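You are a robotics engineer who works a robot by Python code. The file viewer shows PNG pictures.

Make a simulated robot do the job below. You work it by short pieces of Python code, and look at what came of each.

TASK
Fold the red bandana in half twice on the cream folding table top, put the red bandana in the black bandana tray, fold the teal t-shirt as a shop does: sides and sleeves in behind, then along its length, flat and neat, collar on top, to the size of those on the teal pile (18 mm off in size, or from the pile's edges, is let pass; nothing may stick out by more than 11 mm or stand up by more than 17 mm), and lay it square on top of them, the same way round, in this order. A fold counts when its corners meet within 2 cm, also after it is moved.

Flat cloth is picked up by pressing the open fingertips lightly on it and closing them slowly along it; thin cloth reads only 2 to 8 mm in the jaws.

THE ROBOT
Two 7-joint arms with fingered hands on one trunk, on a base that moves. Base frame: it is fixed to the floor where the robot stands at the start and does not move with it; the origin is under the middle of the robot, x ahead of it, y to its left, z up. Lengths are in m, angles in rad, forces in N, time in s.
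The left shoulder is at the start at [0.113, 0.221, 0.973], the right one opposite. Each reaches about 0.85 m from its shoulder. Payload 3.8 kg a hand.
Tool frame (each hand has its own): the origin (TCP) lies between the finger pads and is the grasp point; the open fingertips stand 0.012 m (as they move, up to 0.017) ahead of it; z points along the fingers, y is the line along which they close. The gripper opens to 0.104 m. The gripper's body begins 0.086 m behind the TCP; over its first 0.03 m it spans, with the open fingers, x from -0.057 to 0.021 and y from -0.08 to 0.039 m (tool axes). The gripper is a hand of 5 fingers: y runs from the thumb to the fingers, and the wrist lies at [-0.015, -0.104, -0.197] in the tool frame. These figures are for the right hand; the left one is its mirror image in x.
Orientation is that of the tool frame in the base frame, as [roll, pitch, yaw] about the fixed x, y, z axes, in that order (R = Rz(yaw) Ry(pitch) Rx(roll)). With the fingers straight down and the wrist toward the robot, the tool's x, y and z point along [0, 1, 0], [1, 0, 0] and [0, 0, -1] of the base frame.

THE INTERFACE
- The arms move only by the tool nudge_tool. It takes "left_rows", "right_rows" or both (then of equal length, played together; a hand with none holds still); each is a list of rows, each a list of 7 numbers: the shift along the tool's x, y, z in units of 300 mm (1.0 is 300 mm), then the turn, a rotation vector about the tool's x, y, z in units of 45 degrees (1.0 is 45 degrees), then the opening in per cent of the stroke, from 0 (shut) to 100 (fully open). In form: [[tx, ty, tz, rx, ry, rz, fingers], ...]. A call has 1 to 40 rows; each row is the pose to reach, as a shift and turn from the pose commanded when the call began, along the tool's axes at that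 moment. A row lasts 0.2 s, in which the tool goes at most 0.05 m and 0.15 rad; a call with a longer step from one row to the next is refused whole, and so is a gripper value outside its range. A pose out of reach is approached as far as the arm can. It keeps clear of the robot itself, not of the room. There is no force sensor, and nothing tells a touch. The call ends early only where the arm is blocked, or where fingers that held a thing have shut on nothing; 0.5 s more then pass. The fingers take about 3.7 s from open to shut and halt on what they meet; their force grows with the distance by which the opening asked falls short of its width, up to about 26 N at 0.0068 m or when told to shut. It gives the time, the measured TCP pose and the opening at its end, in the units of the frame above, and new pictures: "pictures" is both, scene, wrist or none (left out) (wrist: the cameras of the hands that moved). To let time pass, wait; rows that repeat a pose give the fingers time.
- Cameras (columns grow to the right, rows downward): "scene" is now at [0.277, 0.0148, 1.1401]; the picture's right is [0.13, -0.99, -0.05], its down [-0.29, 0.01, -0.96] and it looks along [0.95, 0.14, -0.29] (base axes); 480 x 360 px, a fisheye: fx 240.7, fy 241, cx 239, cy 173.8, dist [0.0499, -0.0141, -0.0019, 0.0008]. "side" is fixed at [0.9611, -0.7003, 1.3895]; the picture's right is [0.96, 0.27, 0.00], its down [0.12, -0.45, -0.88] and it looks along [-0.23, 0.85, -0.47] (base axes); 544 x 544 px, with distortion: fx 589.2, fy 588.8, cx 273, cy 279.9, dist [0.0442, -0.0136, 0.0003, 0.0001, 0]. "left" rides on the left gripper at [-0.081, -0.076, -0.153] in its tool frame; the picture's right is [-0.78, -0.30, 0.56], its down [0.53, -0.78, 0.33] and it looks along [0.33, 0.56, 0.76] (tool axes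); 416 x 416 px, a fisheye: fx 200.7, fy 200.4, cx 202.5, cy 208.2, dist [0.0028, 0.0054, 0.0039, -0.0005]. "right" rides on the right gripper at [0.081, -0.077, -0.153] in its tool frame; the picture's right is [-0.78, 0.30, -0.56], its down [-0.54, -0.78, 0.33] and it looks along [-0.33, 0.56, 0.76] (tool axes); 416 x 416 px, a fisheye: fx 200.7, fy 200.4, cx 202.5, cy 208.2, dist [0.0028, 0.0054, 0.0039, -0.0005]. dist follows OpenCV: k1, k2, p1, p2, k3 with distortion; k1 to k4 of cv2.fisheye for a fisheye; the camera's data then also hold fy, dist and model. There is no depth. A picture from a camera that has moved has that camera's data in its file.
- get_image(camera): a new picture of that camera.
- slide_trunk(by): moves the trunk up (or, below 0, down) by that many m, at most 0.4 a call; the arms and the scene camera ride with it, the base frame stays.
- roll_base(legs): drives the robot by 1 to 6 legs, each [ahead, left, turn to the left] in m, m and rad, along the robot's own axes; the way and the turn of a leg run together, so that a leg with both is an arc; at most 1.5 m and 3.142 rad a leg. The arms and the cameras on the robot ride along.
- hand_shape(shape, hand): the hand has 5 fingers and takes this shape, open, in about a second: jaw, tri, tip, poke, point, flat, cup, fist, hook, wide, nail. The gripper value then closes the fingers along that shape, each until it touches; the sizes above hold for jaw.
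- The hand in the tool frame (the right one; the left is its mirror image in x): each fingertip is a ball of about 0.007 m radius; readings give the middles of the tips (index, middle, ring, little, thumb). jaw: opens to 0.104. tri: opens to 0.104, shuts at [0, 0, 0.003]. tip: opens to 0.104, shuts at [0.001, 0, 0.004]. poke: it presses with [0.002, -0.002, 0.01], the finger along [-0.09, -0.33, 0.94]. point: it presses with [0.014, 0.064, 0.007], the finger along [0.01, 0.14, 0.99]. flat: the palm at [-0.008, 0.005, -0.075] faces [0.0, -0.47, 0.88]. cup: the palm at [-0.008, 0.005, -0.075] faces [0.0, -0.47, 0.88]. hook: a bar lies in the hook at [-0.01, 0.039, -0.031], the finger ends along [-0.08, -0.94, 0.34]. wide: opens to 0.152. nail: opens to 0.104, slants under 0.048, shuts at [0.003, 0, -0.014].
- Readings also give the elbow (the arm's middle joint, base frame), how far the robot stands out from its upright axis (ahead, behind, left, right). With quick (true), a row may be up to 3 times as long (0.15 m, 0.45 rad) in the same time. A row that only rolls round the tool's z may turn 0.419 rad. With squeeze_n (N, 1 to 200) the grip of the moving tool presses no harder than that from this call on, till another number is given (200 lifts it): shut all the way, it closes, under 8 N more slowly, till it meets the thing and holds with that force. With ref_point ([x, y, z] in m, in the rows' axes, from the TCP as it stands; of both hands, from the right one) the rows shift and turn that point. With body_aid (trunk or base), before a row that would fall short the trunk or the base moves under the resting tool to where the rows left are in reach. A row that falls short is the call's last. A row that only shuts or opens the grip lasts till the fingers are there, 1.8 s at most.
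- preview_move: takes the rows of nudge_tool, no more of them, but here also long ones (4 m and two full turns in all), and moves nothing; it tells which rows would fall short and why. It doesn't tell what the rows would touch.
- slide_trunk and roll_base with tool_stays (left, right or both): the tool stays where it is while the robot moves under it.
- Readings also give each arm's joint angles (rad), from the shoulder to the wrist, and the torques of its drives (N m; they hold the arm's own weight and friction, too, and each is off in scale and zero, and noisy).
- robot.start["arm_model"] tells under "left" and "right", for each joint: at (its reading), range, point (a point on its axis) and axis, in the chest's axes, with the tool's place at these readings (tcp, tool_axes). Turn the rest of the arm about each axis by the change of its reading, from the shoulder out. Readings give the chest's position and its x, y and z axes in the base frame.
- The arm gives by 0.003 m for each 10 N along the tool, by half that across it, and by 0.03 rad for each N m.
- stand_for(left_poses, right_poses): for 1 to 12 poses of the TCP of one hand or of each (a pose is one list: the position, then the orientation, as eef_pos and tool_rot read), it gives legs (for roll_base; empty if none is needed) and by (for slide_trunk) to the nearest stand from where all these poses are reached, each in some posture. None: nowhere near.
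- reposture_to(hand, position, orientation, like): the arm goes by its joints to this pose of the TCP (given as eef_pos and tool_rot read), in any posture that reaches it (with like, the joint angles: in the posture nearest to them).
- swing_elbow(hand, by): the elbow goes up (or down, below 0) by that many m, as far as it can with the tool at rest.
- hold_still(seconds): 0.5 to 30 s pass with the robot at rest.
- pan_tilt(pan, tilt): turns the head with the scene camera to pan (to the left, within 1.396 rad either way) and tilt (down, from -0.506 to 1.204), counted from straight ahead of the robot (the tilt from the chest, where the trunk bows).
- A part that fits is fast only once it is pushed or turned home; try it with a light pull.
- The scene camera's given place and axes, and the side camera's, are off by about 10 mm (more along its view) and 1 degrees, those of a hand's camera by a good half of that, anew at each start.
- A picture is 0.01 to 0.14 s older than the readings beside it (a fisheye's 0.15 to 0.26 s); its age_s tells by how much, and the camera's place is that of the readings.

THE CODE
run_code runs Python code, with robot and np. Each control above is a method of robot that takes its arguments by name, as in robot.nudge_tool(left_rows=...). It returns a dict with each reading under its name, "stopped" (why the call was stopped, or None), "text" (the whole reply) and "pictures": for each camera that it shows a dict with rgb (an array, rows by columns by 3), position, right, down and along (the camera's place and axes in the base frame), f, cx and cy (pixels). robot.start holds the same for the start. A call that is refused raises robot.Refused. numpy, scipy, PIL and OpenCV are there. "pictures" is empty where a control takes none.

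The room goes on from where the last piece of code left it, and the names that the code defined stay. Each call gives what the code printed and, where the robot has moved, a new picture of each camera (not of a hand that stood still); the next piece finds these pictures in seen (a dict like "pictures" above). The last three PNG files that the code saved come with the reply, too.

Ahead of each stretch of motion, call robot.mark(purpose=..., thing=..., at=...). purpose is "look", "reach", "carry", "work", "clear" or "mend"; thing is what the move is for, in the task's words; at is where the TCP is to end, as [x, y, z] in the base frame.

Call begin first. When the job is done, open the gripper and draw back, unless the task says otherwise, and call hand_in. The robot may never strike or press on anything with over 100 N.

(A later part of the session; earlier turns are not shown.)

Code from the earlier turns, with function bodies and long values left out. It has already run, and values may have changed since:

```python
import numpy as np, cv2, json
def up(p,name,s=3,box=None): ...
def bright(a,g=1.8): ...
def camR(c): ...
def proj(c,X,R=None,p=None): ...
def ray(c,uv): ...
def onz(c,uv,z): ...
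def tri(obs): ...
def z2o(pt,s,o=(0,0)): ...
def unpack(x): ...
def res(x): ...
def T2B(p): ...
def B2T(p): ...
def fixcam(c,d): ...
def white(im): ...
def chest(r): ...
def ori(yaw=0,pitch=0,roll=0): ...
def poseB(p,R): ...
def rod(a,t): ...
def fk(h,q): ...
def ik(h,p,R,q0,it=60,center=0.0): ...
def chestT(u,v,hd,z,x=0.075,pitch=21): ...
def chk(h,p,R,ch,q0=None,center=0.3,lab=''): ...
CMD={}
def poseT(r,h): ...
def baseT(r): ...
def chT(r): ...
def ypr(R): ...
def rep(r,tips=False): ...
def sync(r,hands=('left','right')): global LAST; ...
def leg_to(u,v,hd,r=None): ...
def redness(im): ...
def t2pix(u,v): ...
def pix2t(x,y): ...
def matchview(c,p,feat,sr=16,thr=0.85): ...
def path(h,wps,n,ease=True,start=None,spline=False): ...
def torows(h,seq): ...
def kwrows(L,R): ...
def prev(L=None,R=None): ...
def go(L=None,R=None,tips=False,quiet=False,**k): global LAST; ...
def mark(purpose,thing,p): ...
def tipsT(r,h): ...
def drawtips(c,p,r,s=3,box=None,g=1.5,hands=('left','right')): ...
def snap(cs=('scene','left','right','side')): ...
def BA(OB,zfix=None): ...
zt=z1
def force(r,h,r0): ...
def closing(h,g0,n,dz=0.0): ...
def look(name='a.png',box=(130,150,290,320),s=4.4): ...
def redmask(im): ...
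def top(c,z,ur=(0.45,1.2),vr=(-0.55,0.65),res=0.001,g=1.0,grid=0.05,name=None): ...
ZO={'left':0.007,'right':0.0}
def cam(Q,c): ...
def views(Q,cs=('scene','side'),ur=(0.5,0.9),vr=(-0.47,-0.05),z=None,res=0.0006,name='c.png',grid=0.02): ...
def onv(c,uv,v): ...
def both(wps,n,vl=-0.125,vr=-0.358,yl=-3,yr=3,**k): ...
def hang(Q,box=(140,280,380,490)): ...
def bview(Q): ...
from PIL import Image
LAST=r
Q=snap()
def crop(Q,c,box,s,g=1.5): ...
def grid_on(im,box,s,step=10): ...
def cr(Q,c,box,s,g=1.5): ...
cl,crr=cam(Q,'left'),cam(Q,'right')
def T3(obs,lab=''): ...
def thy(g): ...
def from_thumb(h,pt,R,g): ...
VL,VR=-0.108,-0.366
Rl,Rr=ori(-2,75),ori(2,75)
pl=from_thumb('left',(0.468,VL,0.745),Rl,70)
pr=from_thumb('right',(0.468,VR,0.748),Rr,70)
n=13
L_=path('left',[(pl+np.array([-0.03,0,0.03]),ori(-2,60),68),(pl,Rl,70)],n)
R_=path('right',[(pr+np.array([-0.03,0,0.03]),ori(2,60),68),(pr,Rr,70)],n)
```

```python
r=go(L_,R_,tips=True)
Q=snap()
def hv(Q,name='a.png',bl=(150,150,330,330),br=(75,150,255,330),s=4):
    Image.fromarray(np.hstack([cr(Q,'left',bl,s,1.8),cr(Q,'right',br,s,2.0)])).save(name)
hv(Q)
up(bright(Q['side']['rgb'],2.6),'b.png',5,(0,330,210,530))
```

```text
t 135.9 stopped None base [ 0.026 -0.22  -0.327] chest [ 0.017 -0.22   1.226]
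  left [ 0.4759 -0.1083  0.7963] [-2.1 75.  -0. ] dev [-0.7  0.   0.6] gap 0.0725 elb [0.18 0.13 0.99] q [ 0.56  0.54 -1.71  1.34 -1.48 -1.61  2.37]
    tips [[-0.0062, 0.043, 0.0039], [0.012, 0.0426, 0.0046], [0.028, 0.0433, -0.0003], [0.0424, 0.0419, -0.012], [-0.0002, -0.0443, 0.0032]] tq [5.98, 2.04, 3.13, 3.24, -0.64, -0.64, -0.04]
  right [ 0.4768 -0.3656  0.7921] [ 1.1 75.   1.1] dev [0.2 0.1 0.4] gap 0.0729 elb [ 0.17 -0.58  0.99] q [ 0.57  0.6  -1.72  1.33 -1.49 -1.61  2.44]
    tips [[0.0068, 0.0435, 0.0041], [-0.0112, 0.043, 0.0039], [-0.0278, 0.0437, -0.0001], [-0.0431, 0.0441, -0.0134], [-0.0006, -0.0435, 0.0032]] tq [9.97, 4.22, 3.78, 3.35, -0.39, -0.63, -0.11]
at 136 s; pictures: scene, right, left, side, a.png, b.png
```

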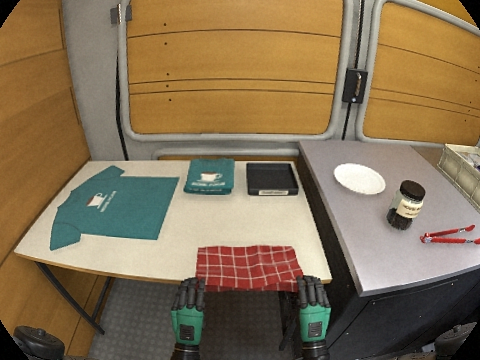

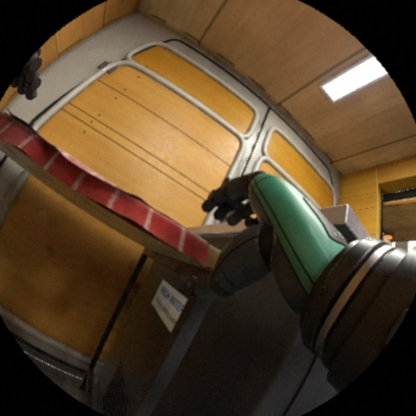

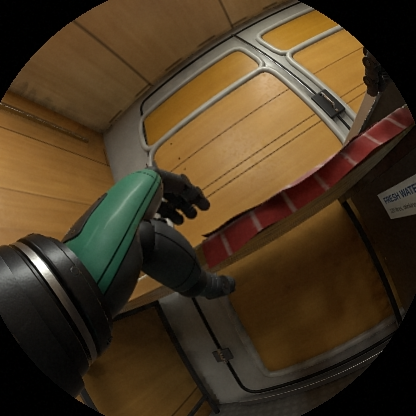

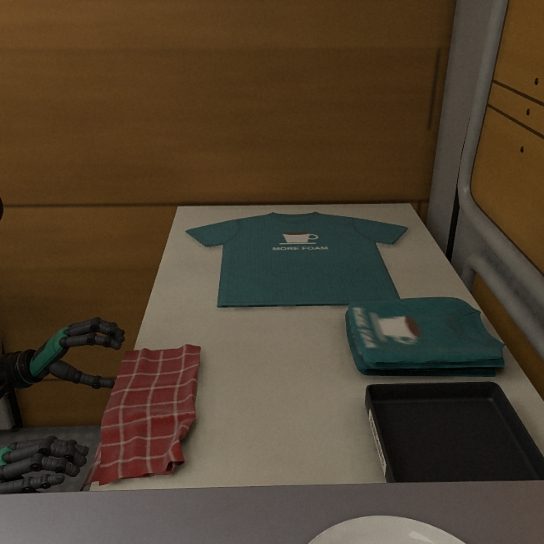

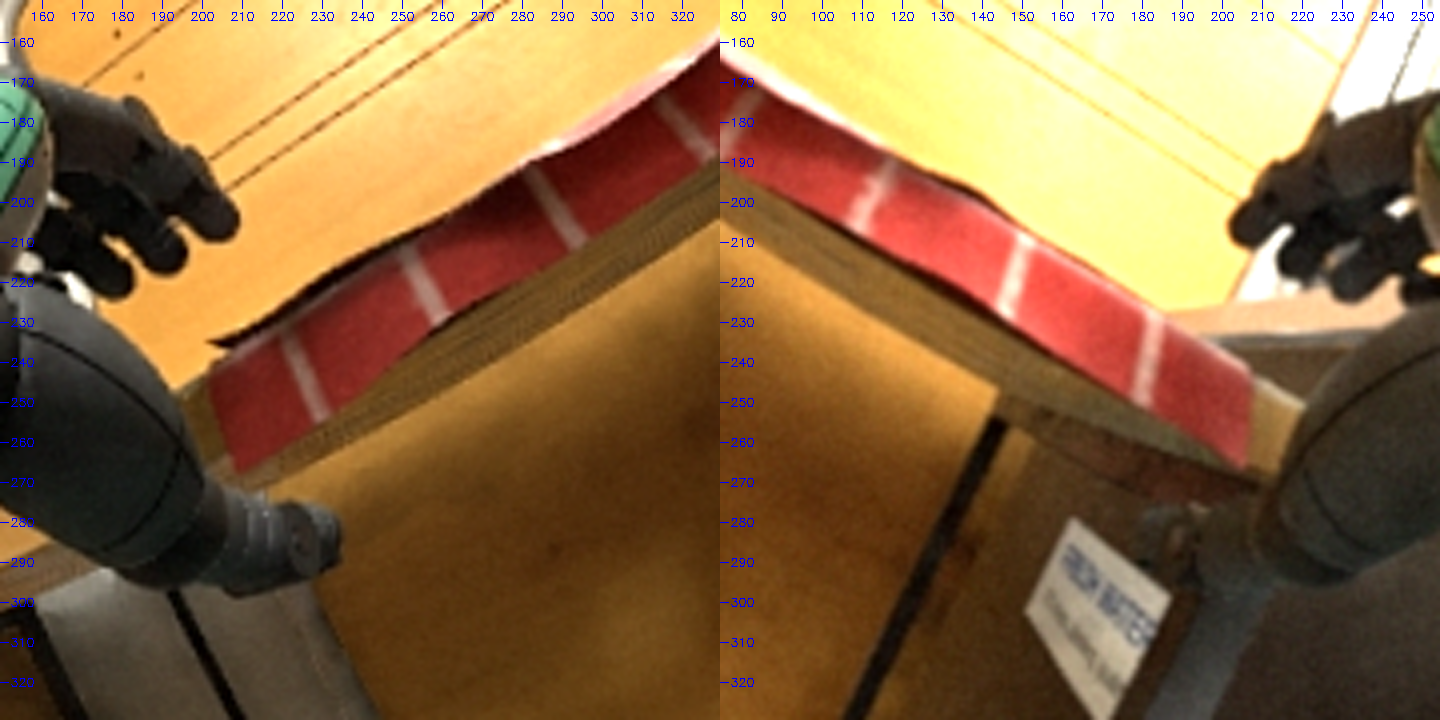

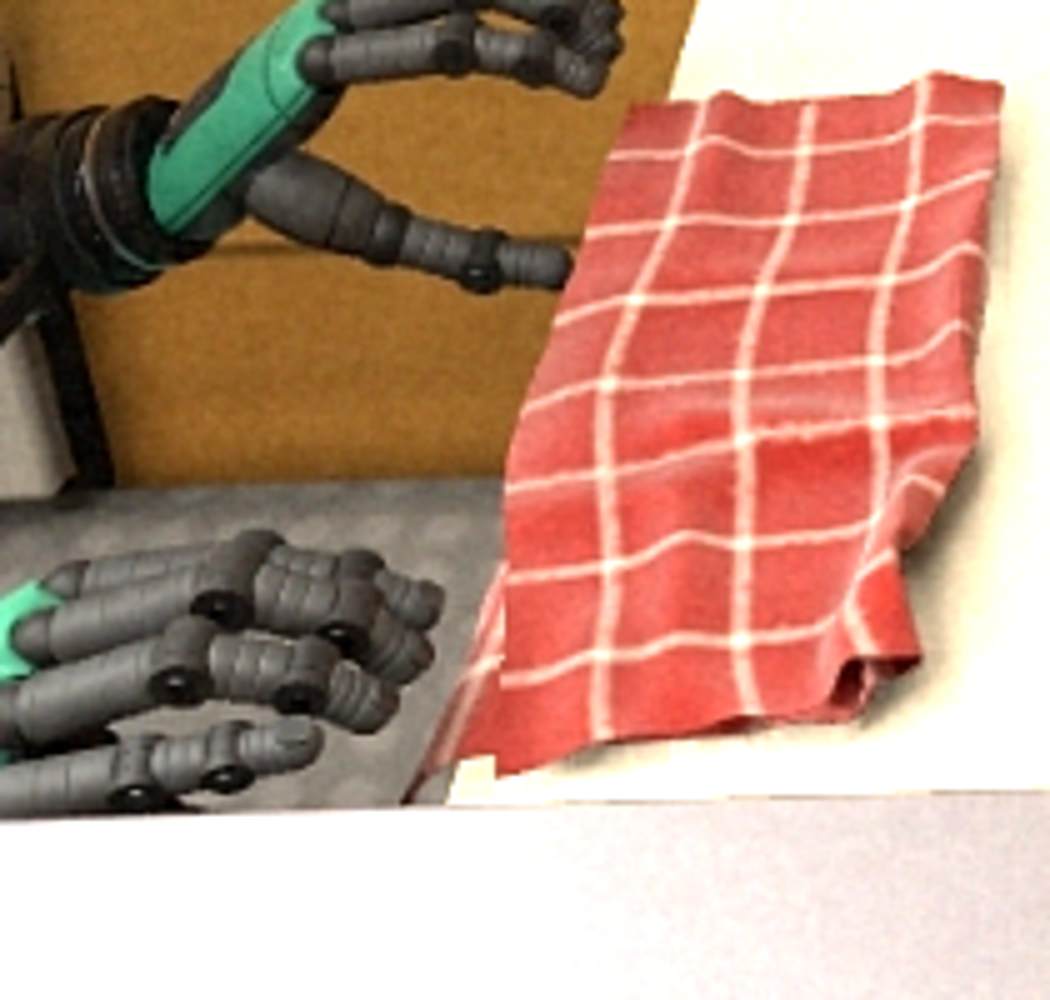

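```python
cl2,cr2=cam(Q,'left'),cam(Q,'right')
for lab,a,b in [('lowL corner',(243,268.5),(208.5,267.5)),('lowL line1',(256.5,258.5),(229.5,255.5)),('lowL line2',(277,243.5),(259,231)),('upL corner',(230.5,253),(202,235))]: T3([(cl,a),(cl2,b)],lab)
for lab,a,b in [('lowR corner',(166,272.5),(205,266.5)),('lowR line1',(150,260.5),(180,251)),('lowR x',(158.5,242.5),(183,227.5)),('lowR line2',(129,244),(145.5,228))]: T3([(crr,a),(cr2,b)],lab)
def onu(c,uv,u):
    d=B2T(np.asarray(c['position'])+ray(c,uv))-B2T(np.asarray(c['position'])); p=B2T(np.asarray(c['position'])); return p+d*(u-p[0])/d[0]
print('table top edge L',onu(cl2,(195,246),0.506),'bottom',onu(cl2,(250,254),0.506),onu(cl2,(300,223.5),0.506))
print('table top edge R',onu(cr2,(215,246),0.506),'bottom',onu(cr2,(130,240),0.506),onu(cr2,(90,219),0.506))
for h,c in (('left',cl2),('right',cr2)):
    t=tipsT(LAST,h); print(h,np.round(t,4)); print(proj(c,np.array([T2B(x-np.array([0,0,ZO[h]])) for x in t])).round(1))
```

```text
lowL corner [ 0.4911 -0.0888  0.7692] [array([-0.2,  0.3]), array([ 0.4, -0.2])]
lowL line1 [ 0.4936 -0.1143  0.7702] [array([-0.3,  0.3]), array([ 0.6, -0.3])]
lowL line2 [ 0.492  -0.1522  0.7765] [array([-0.5,  0.4]), array([ 0.8, -0.4])]
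upL corner [ 0.5004 -0.0929  0.8047] [array([ 0.5, -0.5]), array([-0.8,  0.4])]
lowR corner [ 0.485  -0.3859  0.772 ] [array([-0.5, -0.6]), array([1.1, 0.4])]
lowR line1 [ 0.488  -0.3546  0.7746] [array([-0.4, -0.4]), array([0.8, 0.4])]
lowR x [ 0.5051 -0.3506  0.8008] [array([-0.1, -0.1]), array([0.2, 0.1])]
lowR line2 [ 0.4915 -0.3141  0.7782] [array([-0.7, -0.5]), array([1.1, 0.6])]
table top edge L [ 0.506      -0.07779672  0.79911258] bottom [ 0.506      -0.12975464  0.76202955] [ 0.506      -0.18887206  0.76286693]
table top edge R [ 0.506      -0.39580756  0.80099419] bottom [ 0.506      -0.30634212  0.76091635] [ 0.506      -0.25996208  0.75818379]
left [[ 0.4906 -0.115   0.8368]
 [ 0.4919 -0.0969  0.8363]
 [ 0.4879 -0.0807  0.8382]
 [ 0.4768 -0.0659  0.8399]
 [ 0.4675 -0.1082  0.7527]]
[[203.3 204.2]
 [190.8 213.7]
 [177.1 219.5]
 [160.9 224.2]
 [227.6 285.5]]
right [[ 0.4917 -0.3584  0.8331]
 [ 0.4921 -0.3764  0.8326]
 [ 0.489  -0.3931  0.8342]
 [ 0.4769 -0.4089  0.838 ]
 [ 0.4686 -0.3663  0.7493]]
[[206.4 204.8]
 [218.7 213.5]
 [231.8 219.4]
 [249.2 222.3]
 [186.5 282.5]]
at 136 s; pictures: none, as the robot has not moved
```

```python
def thumbpath(h,v,R,pts,n,**k):
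    return path(h,[(from_thumb(h,(u,v,z),R,g),R,g) for u,z,g in pts],n,**k)
n=13
L_=thumbpath('left',VL,Rl,[(0.492,0.748,68),(0.4985,0.755,64),(0.497,0.766,55),(0.490,0.776,45),(0.487,0.783,38)],n,ease=False)
R_=thumbpath('right',VR,Rr,[(0.490,0.750,68),(0.496,0.757,64),(0.495,0.768,55),(0.490,0.778,45),(0.487,0.785,38)],n,ease=False)
r=go(L_,R_,tips=True)
Q=snap(); hv(Q)
up(bright(Q['side']['rgb'],2.6),'b.png',5,(0,330,210,530))
```

```text
t 139.1 stopped None base [ 0.025 -0.22  -0.327] chest [ 0.017 -0.22   1.226]
  left [ 0.4903 -0.1078  0.8182] [-2.3 74.9  0.2] dev [-1.   0.4  0.6] gap 0.0394 elb [0.19 0.14 1.  ] q [ 0.61  0.58 -1.72  1.42 -1.45 -1.58  2.33]
    tips [[-0.0059, 0.0259, 0.0038], [0.0107, 0.0281, 0.004], [0.0282, 0.0259, 0.0006], [0.0434, 0.0277, -0.0123], [-0.0003, -0.0259, 0.0026]] tq [6.21, 1.2, 3.45, 2.81, -0.77, -0.72, 0.04]
  right [ 0.4909 -0.3658  0.8131] [ 1.1 74.9  1.1] dev [-0.4  0.   0.5] gap 0.0385 elb [ 0.18 -0.59  1.  ] q [ 0.6   0.64 -1.7   1.41 -1.48 -1.56  2.4 ]
    tips [[0.0061, 0.0256, 0.004], [-0.0107, 0.0284, 0.0042], [-0.0264, 0.0259, 0.0004], [-0.0417, 0.0284, -0.0123], [0.0003, -0.0232, 0.0023]] tq [9.63, 3.6, 3.86, 3.14, -0.5, -0.79, -0.04]
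at 139 s; pictures: scene, right, left, side, a.png, b.png
```

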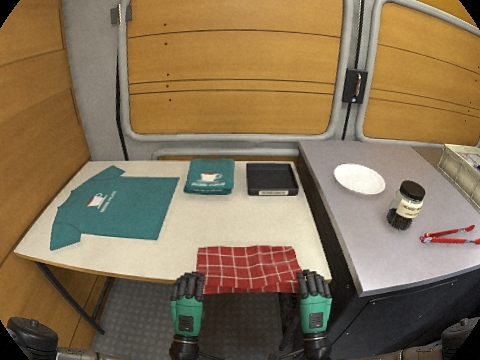

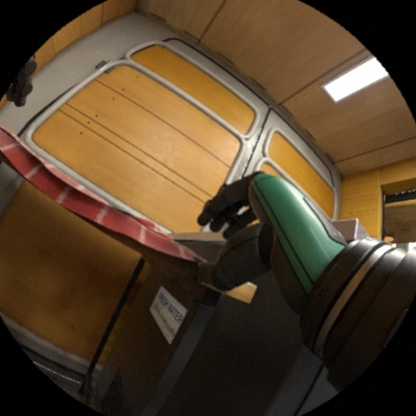

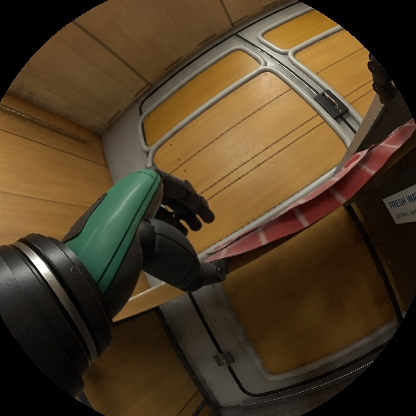

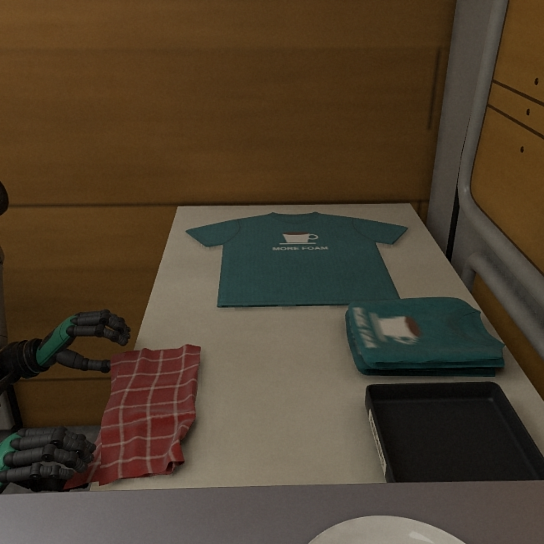

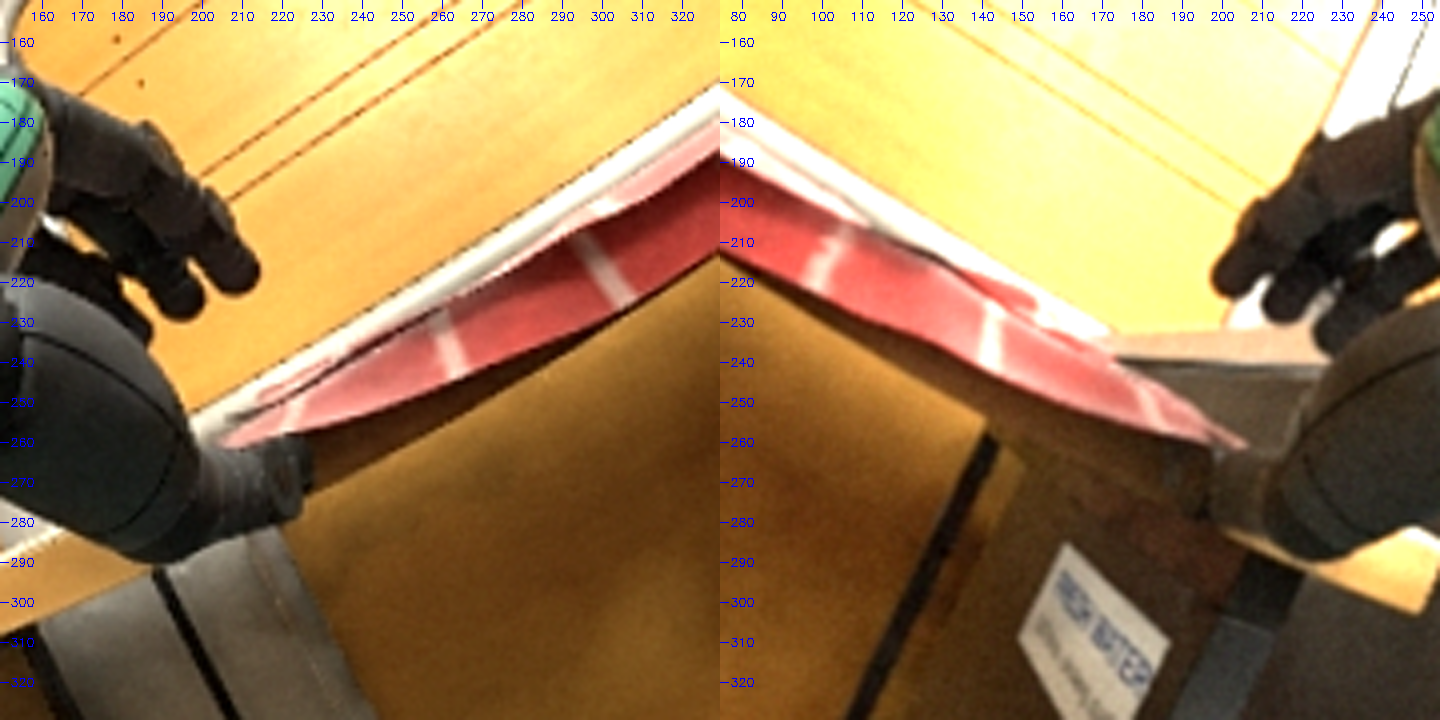

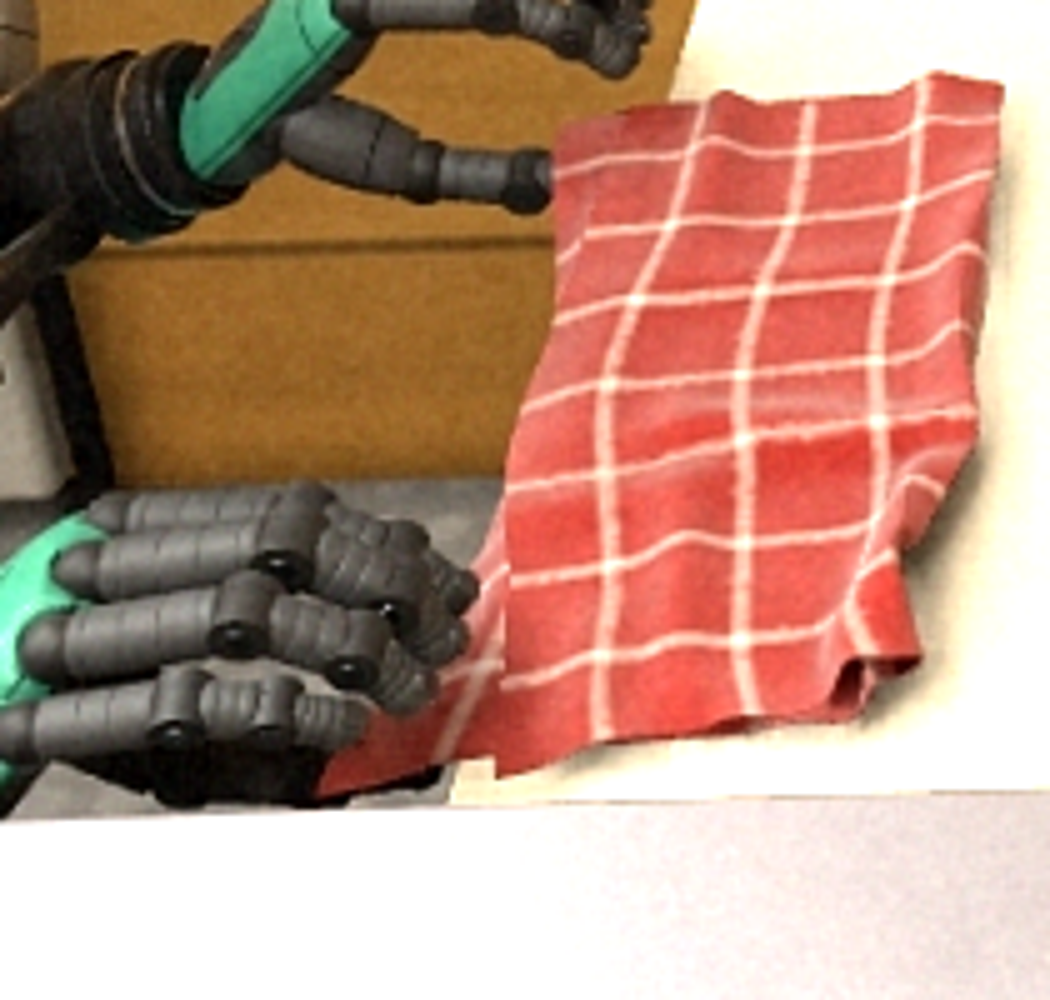

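```python
def closepath(h,p1,R,n,hold=3):
    p0=CMD[h][0]; R0=CMD[h][1]
    P=path(h,[(p1,R,0)],n,ease=False)
    return [[p,Rr_,0.0] for p,Rr_,g in P]+[[np.array(p1),R,0.0]]*hold
L_=closepath('left',from_thumb('left',(0.485,VL,0.787),Rl,0),Rl,8)
R_=closepath('right',from_thumb('right',(0.4865,VR,0.787),Rr,0),Rr,8)
r=go(L_,R_,tips=True,squeeze_n=18)
Q=snap(); hv(Q)
up(bright(Q['side']['rgb'],2.6),'b.png',5,(0,330,210,530))
```

```text
t 142.0 stopped None base [ 0.025 -0.22  -0.327] chest [ 0.017 -0.22   1.226]
  left [ 0.4839 -0.1077  0.8028] [-2.3 74.9  0.2] dev [-0.3  0.3  0.3] gap 0.0 elb [0.19 0.13 0.99] q [ 0.59  0.55 -1.72  1.35 -1.46 -1.6   2.36]
    tips [[-0.0041, 0.0041, 0.005], [0.0109, 0.0019, 0.0039], [0.0277, -0.0003, -0.0001], [0.0427, 0.0021, -0.0131], [-0.0001, -0.0075, 0.0043]] tq [6.14, 2.08, 3.43, 2.8, -0.69, -0.77, -0.01]
  right [ 0.4857 -0.3655  0.7962] [ 1.2 74.9  1.1] dev [-0.   0.6  0.7] gap 0.0 elb [ 0.18 -0.58  1.  ] q [ 0.59  0.6  -1.73  1.33 -1.47 -1.59  2.44]
    tips [[0.004, 0.0037, 0.0042], [-0.0091, 0.0002, 0.0042], [-0.0269, 0.0, 0.0001], [-0.0426, 0.0018, -0.0125], [0.0009, -0.0057, 0.0034]] tq [9.87, 3.84, 3.68, 2.84, -0.39, -0.76, -0.08]
at 142 s; pictures: scene, right, left, side, a.png, b.png
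```

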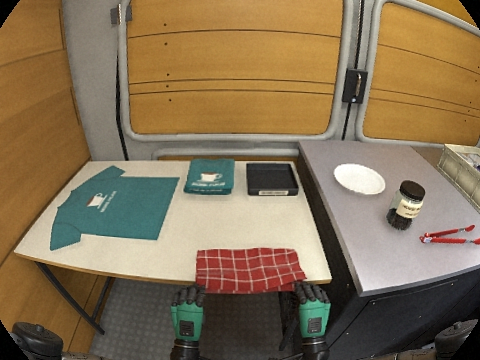

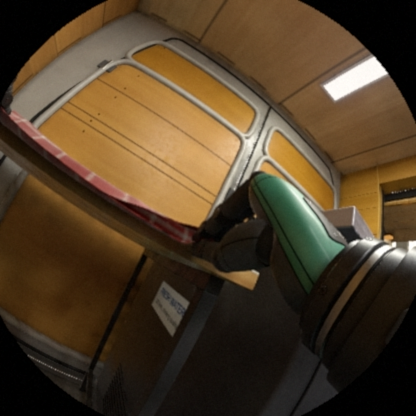

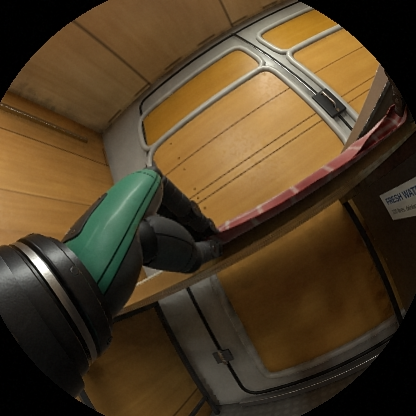

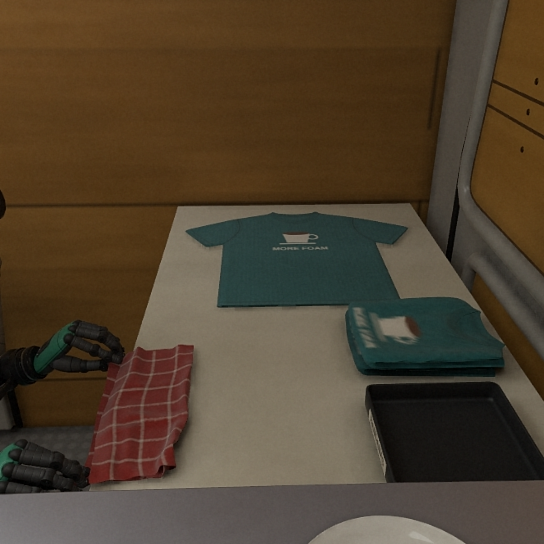

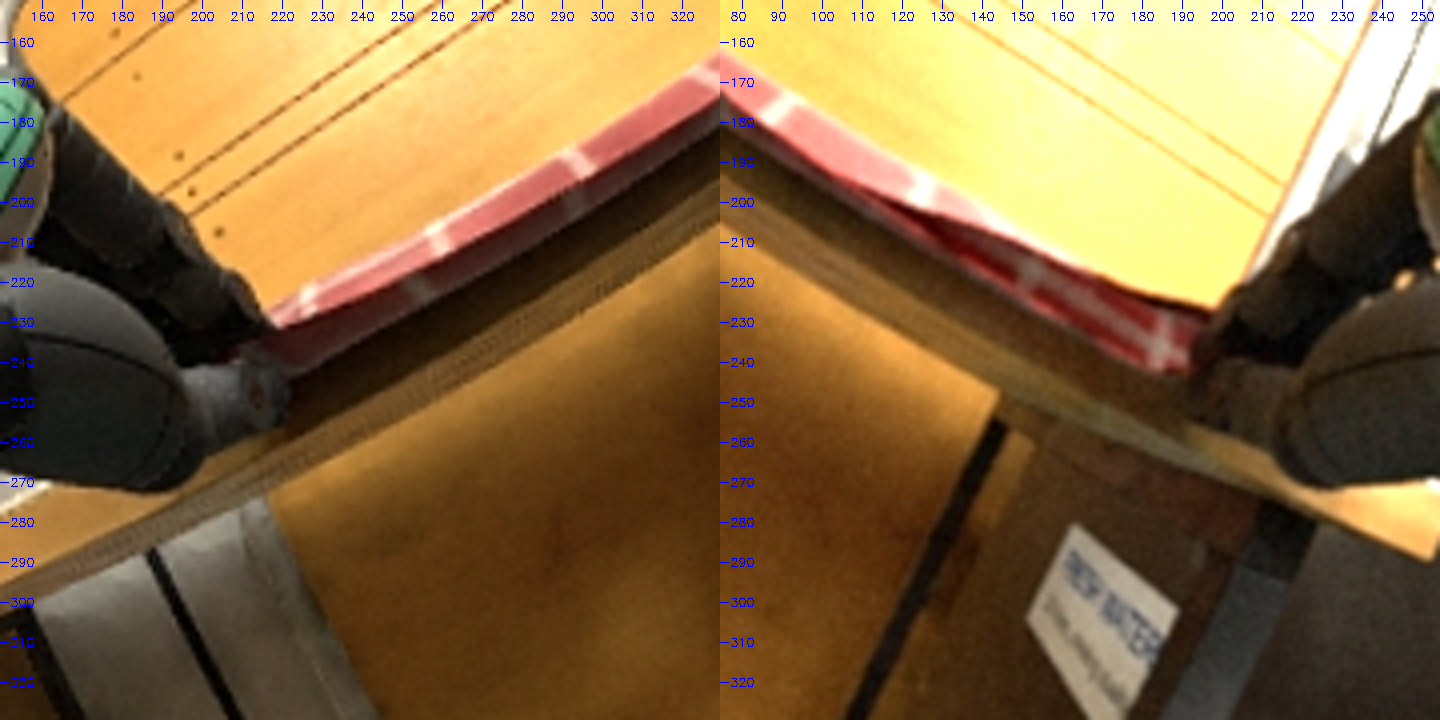

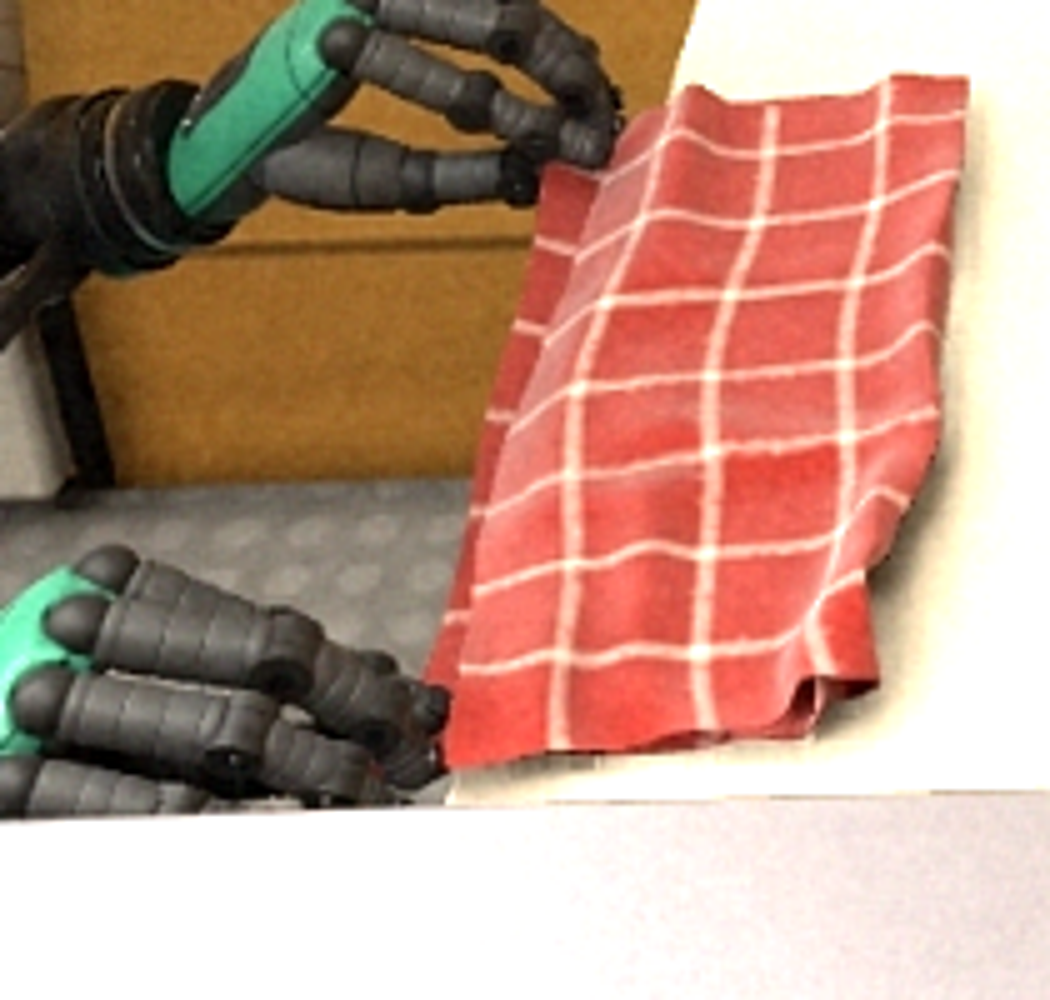

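```python
mark('mend','red bandana',(0.50,VR,0.93))
n=8
L_=path('left',[((0.50,VL,0.93+ZO['left']),ori(-2,55),0)],n); R_=path('right',[((0.50,VR,0.93),ori(2,55),0)],n)
r=go(L_,R_,tips=True)
Q=snap(); hv(Q,bl=(150,150,390,390),br=(15,150,255,390),s=3)
up(bright(Q['side']['rgb'],2.6),'b.png',4,(0,260,250,510))
```

```text
t 144.6 stopped None base [ 0.025 -0.22  -0.327] chest [ 0.017 -0.22   1.225]
  left [ 0.4996 -0.1076  0.9375] [-2.  55.  -0.2] dev [-0.4  0.4  0.5] gap 0.0 elb [0.19 0.22 1.07] q [ 0.77  0.92 -1.56  2.14 -0.94 -1.32  1.85]
    tips [[-0.0041, 0.0041, 0.005], [0.0109, 0.0019, 0.0039], [0.0277, -0.0003, -0.0001], [0.0427, 0.0021, -0.0131], [-0.0001, -0.0075, 0.0043]] tq [6.2, 4.11, 5.1, 3.99, -1.16, -0.47, -0.05]
  right [ 0.5004 -0.3654  0.9309] [ 2.2 55.1  0. ] dev [0.4 0.6 0.9] gap 0.0 elb [ 0.17 -0.67  1.09] q [ 0.78  1.01 -1.58  2.14 -0.97 -1.27  1.93]
    tips [[0.0016, 0.0049, 0.005], [-0.0091, 0.0002, 0.0042], [-0.0269, 0.0, 0.0001], [-0.0426, 0.0018, -0.0125], [0.0007, -0.0053, 0.0024]] tq [9.86, 5.71, 6.04, 3.88, -0.82, -0.3, 0.0]
at 145 s; pictures: scene, right, left, side, a.png, b.png
```

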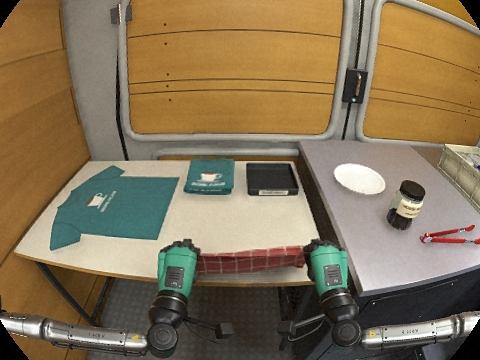

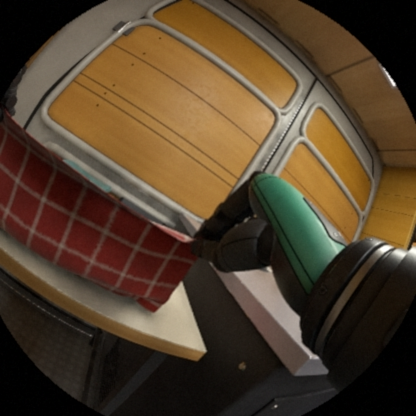

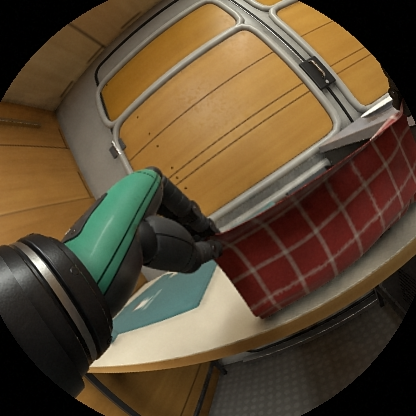

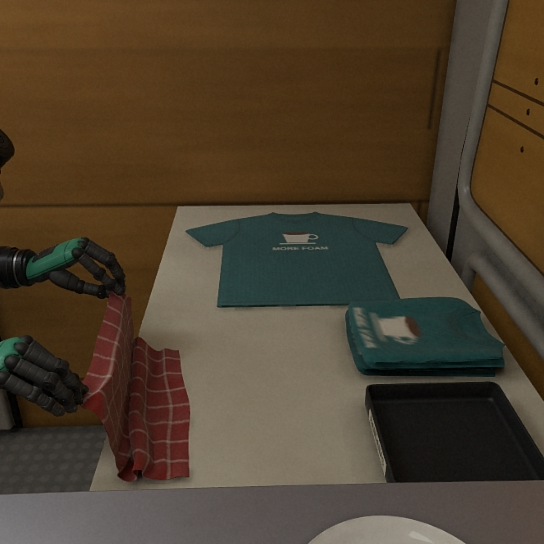

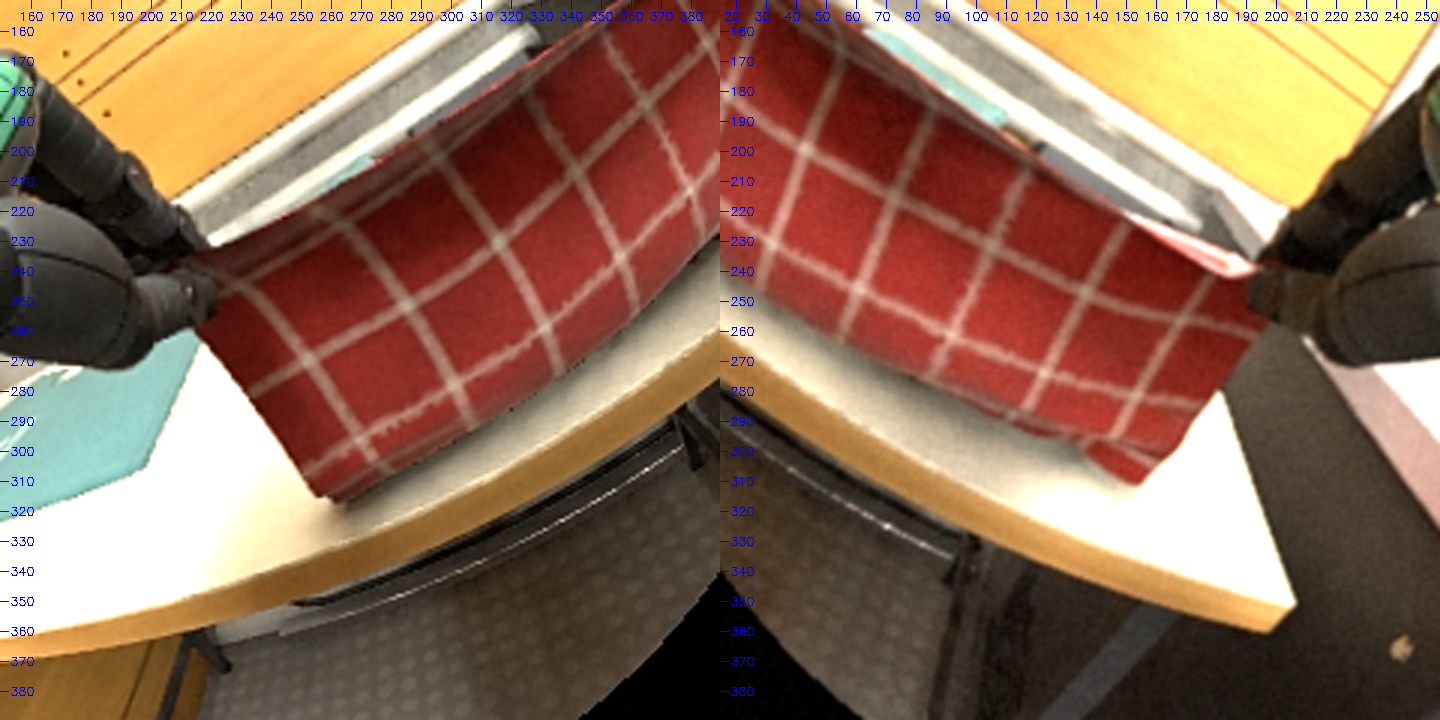

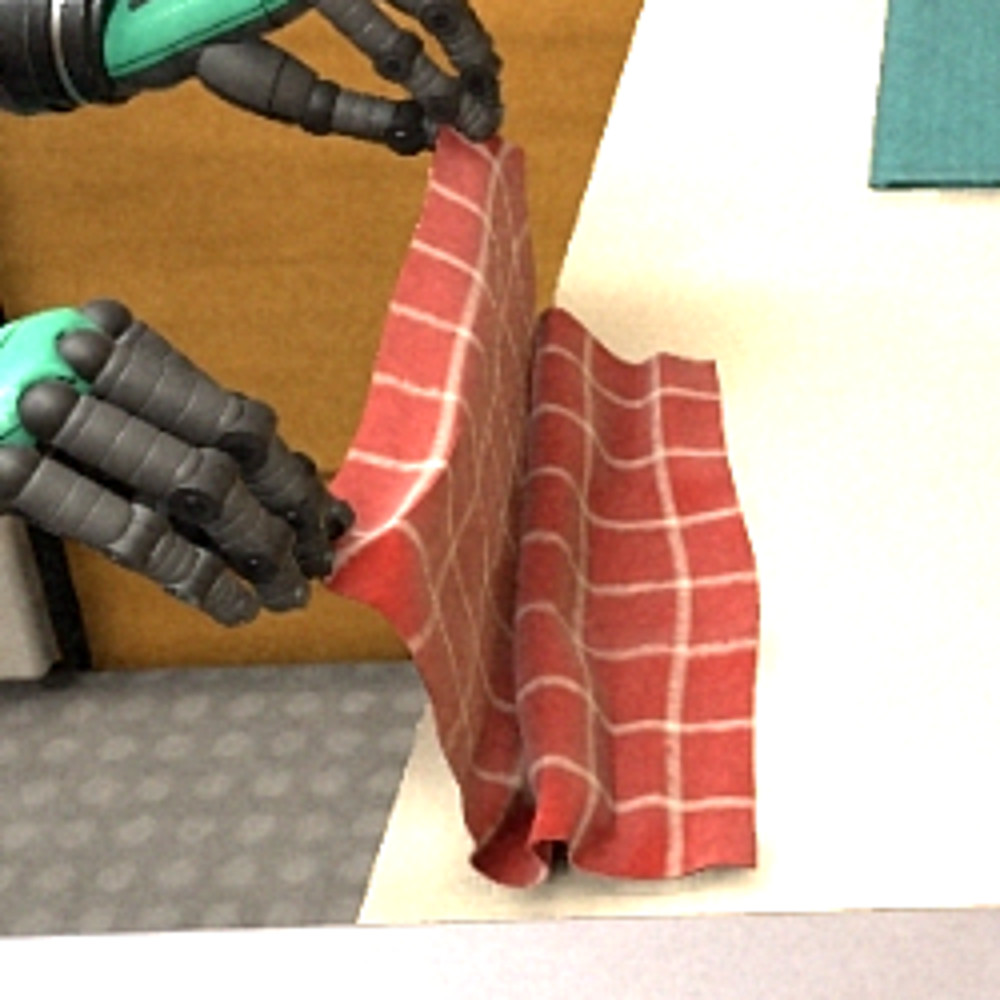

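```python
def both2(wps,n,vl,vr,yl=-2,yr=2,g=0,**k):
    return (path('left',[((w[0],vl,w[1]+ZO['left']),ori(yl,w[2]),g) for w in wps],n,**k),path('right',[((w[0],vr,w[1]),ori(yr,w[2]),g) for w in wps],n,**k))
L_,R_=both2([(0.505,1.04,36),(0.495,1.12,22),(0.462,1.125,20)],13,VL,VR)
prev(L_,R_)
r=go(L_,R_,tips=True)
Q=snap(); hv(Q,bl=(150,150,416,416),br=(0,150,266,416),s=2.7)
up(bright(Q['side']['rgb'],2.6),'b.png',3,(0,160,250,510))
```

```text
every row is in reach
left fingertips at the last pose, as now bent (base frame): [[0.479, 0.028, 1.129], [0.473, 0.043, 1.13], [0.465, 0.059, 1.133], [0.459, 0.072, 1.146], [0.467, 0.03, 1.126]]
right fingertips at the last pose, as now bent (base frame): [[0.554, -0.212, 1.122], [0.553, -0.224, 1.122], [0.557, -0.241, 1.125], [0.56, -0.257, 1.137], [0.545, -0.216, 1.121]]
t 148.1 stopped None base [ 0.025 -0.22  -0.327] chest [ 0.017 -0.219  1.225]
  left [ 0.4605 -0.1075  1.133 ] [-2.1 20.4 -0.1] dev [-1.5  0.5  1. ] gap 0.0 elb [0.25 0.22 1.17] q [ 1.3   0.94 -1.02  2.48  0.67 -1.66  1.25]
    tips [[-0.0064, 0.0042, 0.0042], [0.0109, 0.0019, 0.0039], [0.0277, -0.0003, -0.0001], [0.0427, 0.0021, -0.0131], [-0.0001, -0.0075, 0.0043]] tq [7.5, 1.35, 5.89, -0.43, -0.97, 0.03, -0.03]
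  right [ 0.461  -0.3661  1.1252] [ 2.  20.2  0.1] dev [-1.  -0.1  0.2] gap 0.0 elb [ 0.2  -0.69  1.2 ] q [ 1.39  1.12 -1.11  2.51  0.74 -1.5   1.25]
    tips [[0.002, 0.0062, 0.005], [-0.0091, 0.0002, 0.0042], [-0.0269, 0.0, 0.0001], [-0.0426, 0.0018, -0.0125], [0.001, -0.0044, 0.0031]] tq [11.34, 2.17, 7.18, -0.5, -0.67, 0.3, -0.18]
at 148 s; pictures: scene, right, left, side, a.png, b.png
```

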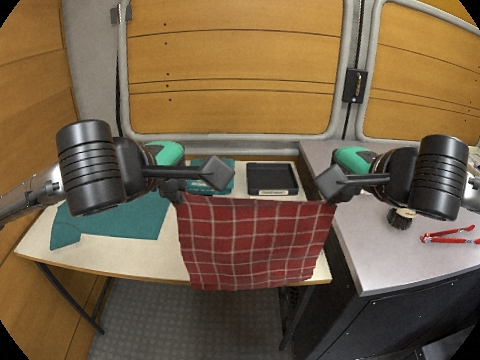

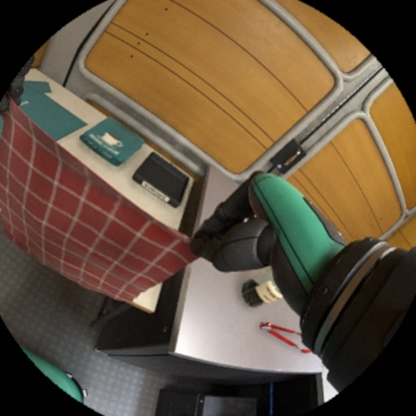

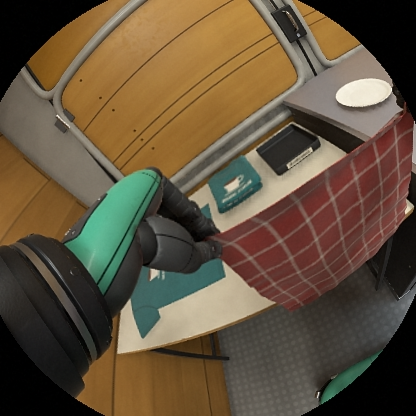

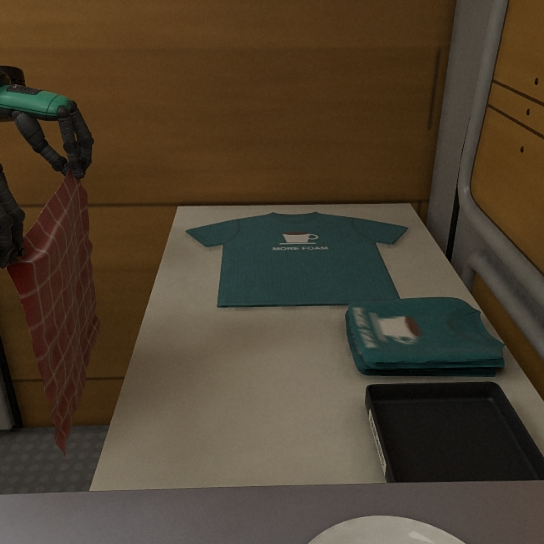

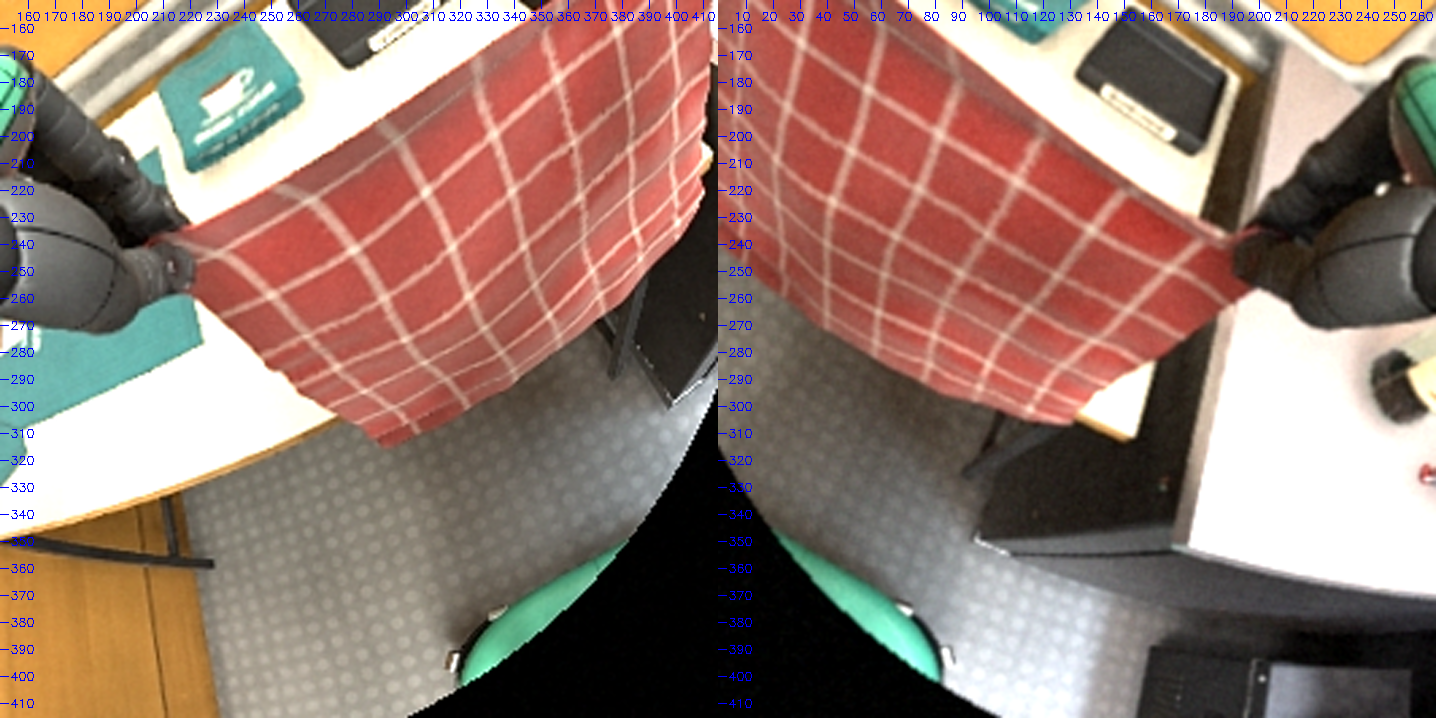

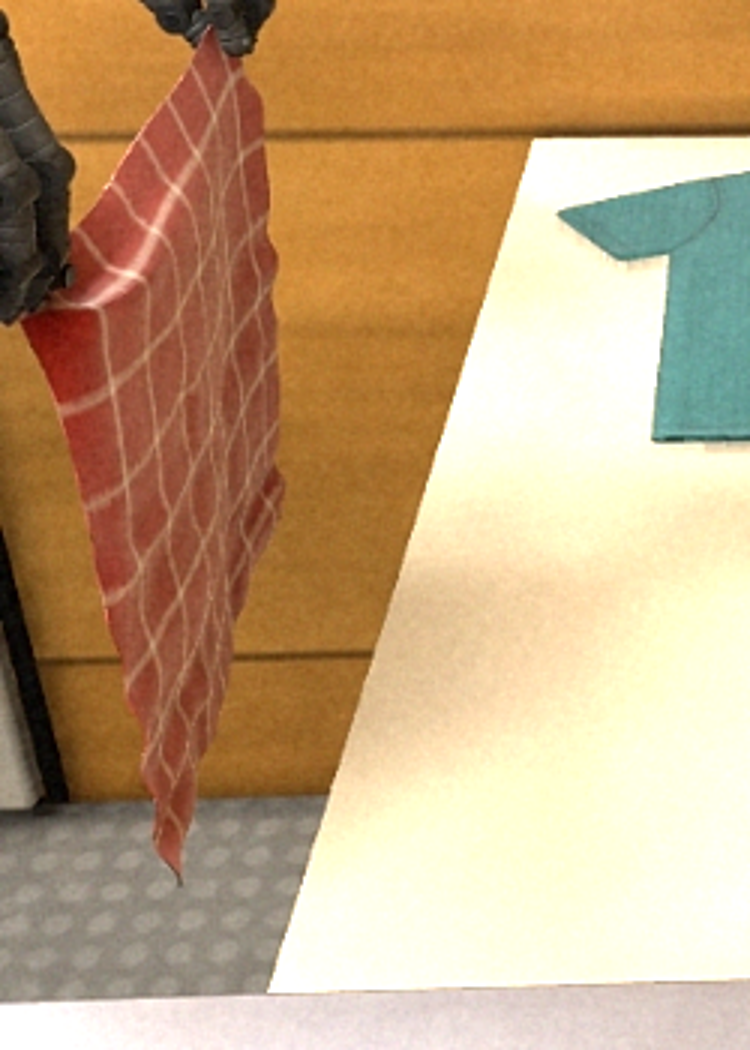

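```python
mark('work','red bandana',(0.705,VR,0.93))
L_,R_=both2([(0.468,1.055,22),(0.52,1.005,22),(0.61,0.96,18),(0.705,0.93,12)],18,VL,VR)
r=go(L_,R_,tips=True)
Q=snap()
views(Q,cs=('left','right'),ur=(0.46,0.76),vr=(-0.42,-0.05),res=0.0005)
up(bright(Q['side']['rgb'],2.6),'b.png',4,(50,260,300,510))
```

```text
t 149.4 stopped None base [ 0.025 -0.22  -0.327] chest [ 0.017 -0.219  1.225]
  left [ 0.4627 -0.1083  1.1063] [-2.  20.8 -0.1] dev [-242.3   -0.3  169.3] gap 0.0 elb [0.24 0.22 1.16] q [ 1.24  0.96 -1.07  2.5   0.57 -1.62  1.27]
    tips [[-0.0064, 0.0042, 0.0042], [0.0109, 0.0019, 0.0039], [0.0277, -0.0003, -0.0001], [0.0427, 0.0021, -0.0131], [-0.0001, -0.0075, 0.0043]] tq [7.64, 2.55, 5.85, 0.62, -0.95, 0.2, 0.0]
  right [ 0.4648 -0.3659  1.1066] [ 2.  20.1  0. ] dev [-2.402e+02  1.000e-01  1.766e+02] gap 0.0 elb [ 0.2  -0.69  1.19] q [ 1.34  1.13 -1.14  2.51  0.67 -1.47  1.27]
    tips [[0.002, 0.0062, 0.005], [-0.0091, 0.0002, 0.0042], [-0.0269, 0.0, 0.0001], [-0.0426, 0.0018, -0.0125], [0.001, -0.0044, 0.0031]] tq [10.71, 3.39, 7.15, 0.35, -0.76, 0.44, -0.05]
at 150 s; pictures: scene, right, left, side, c.png, b.png
```

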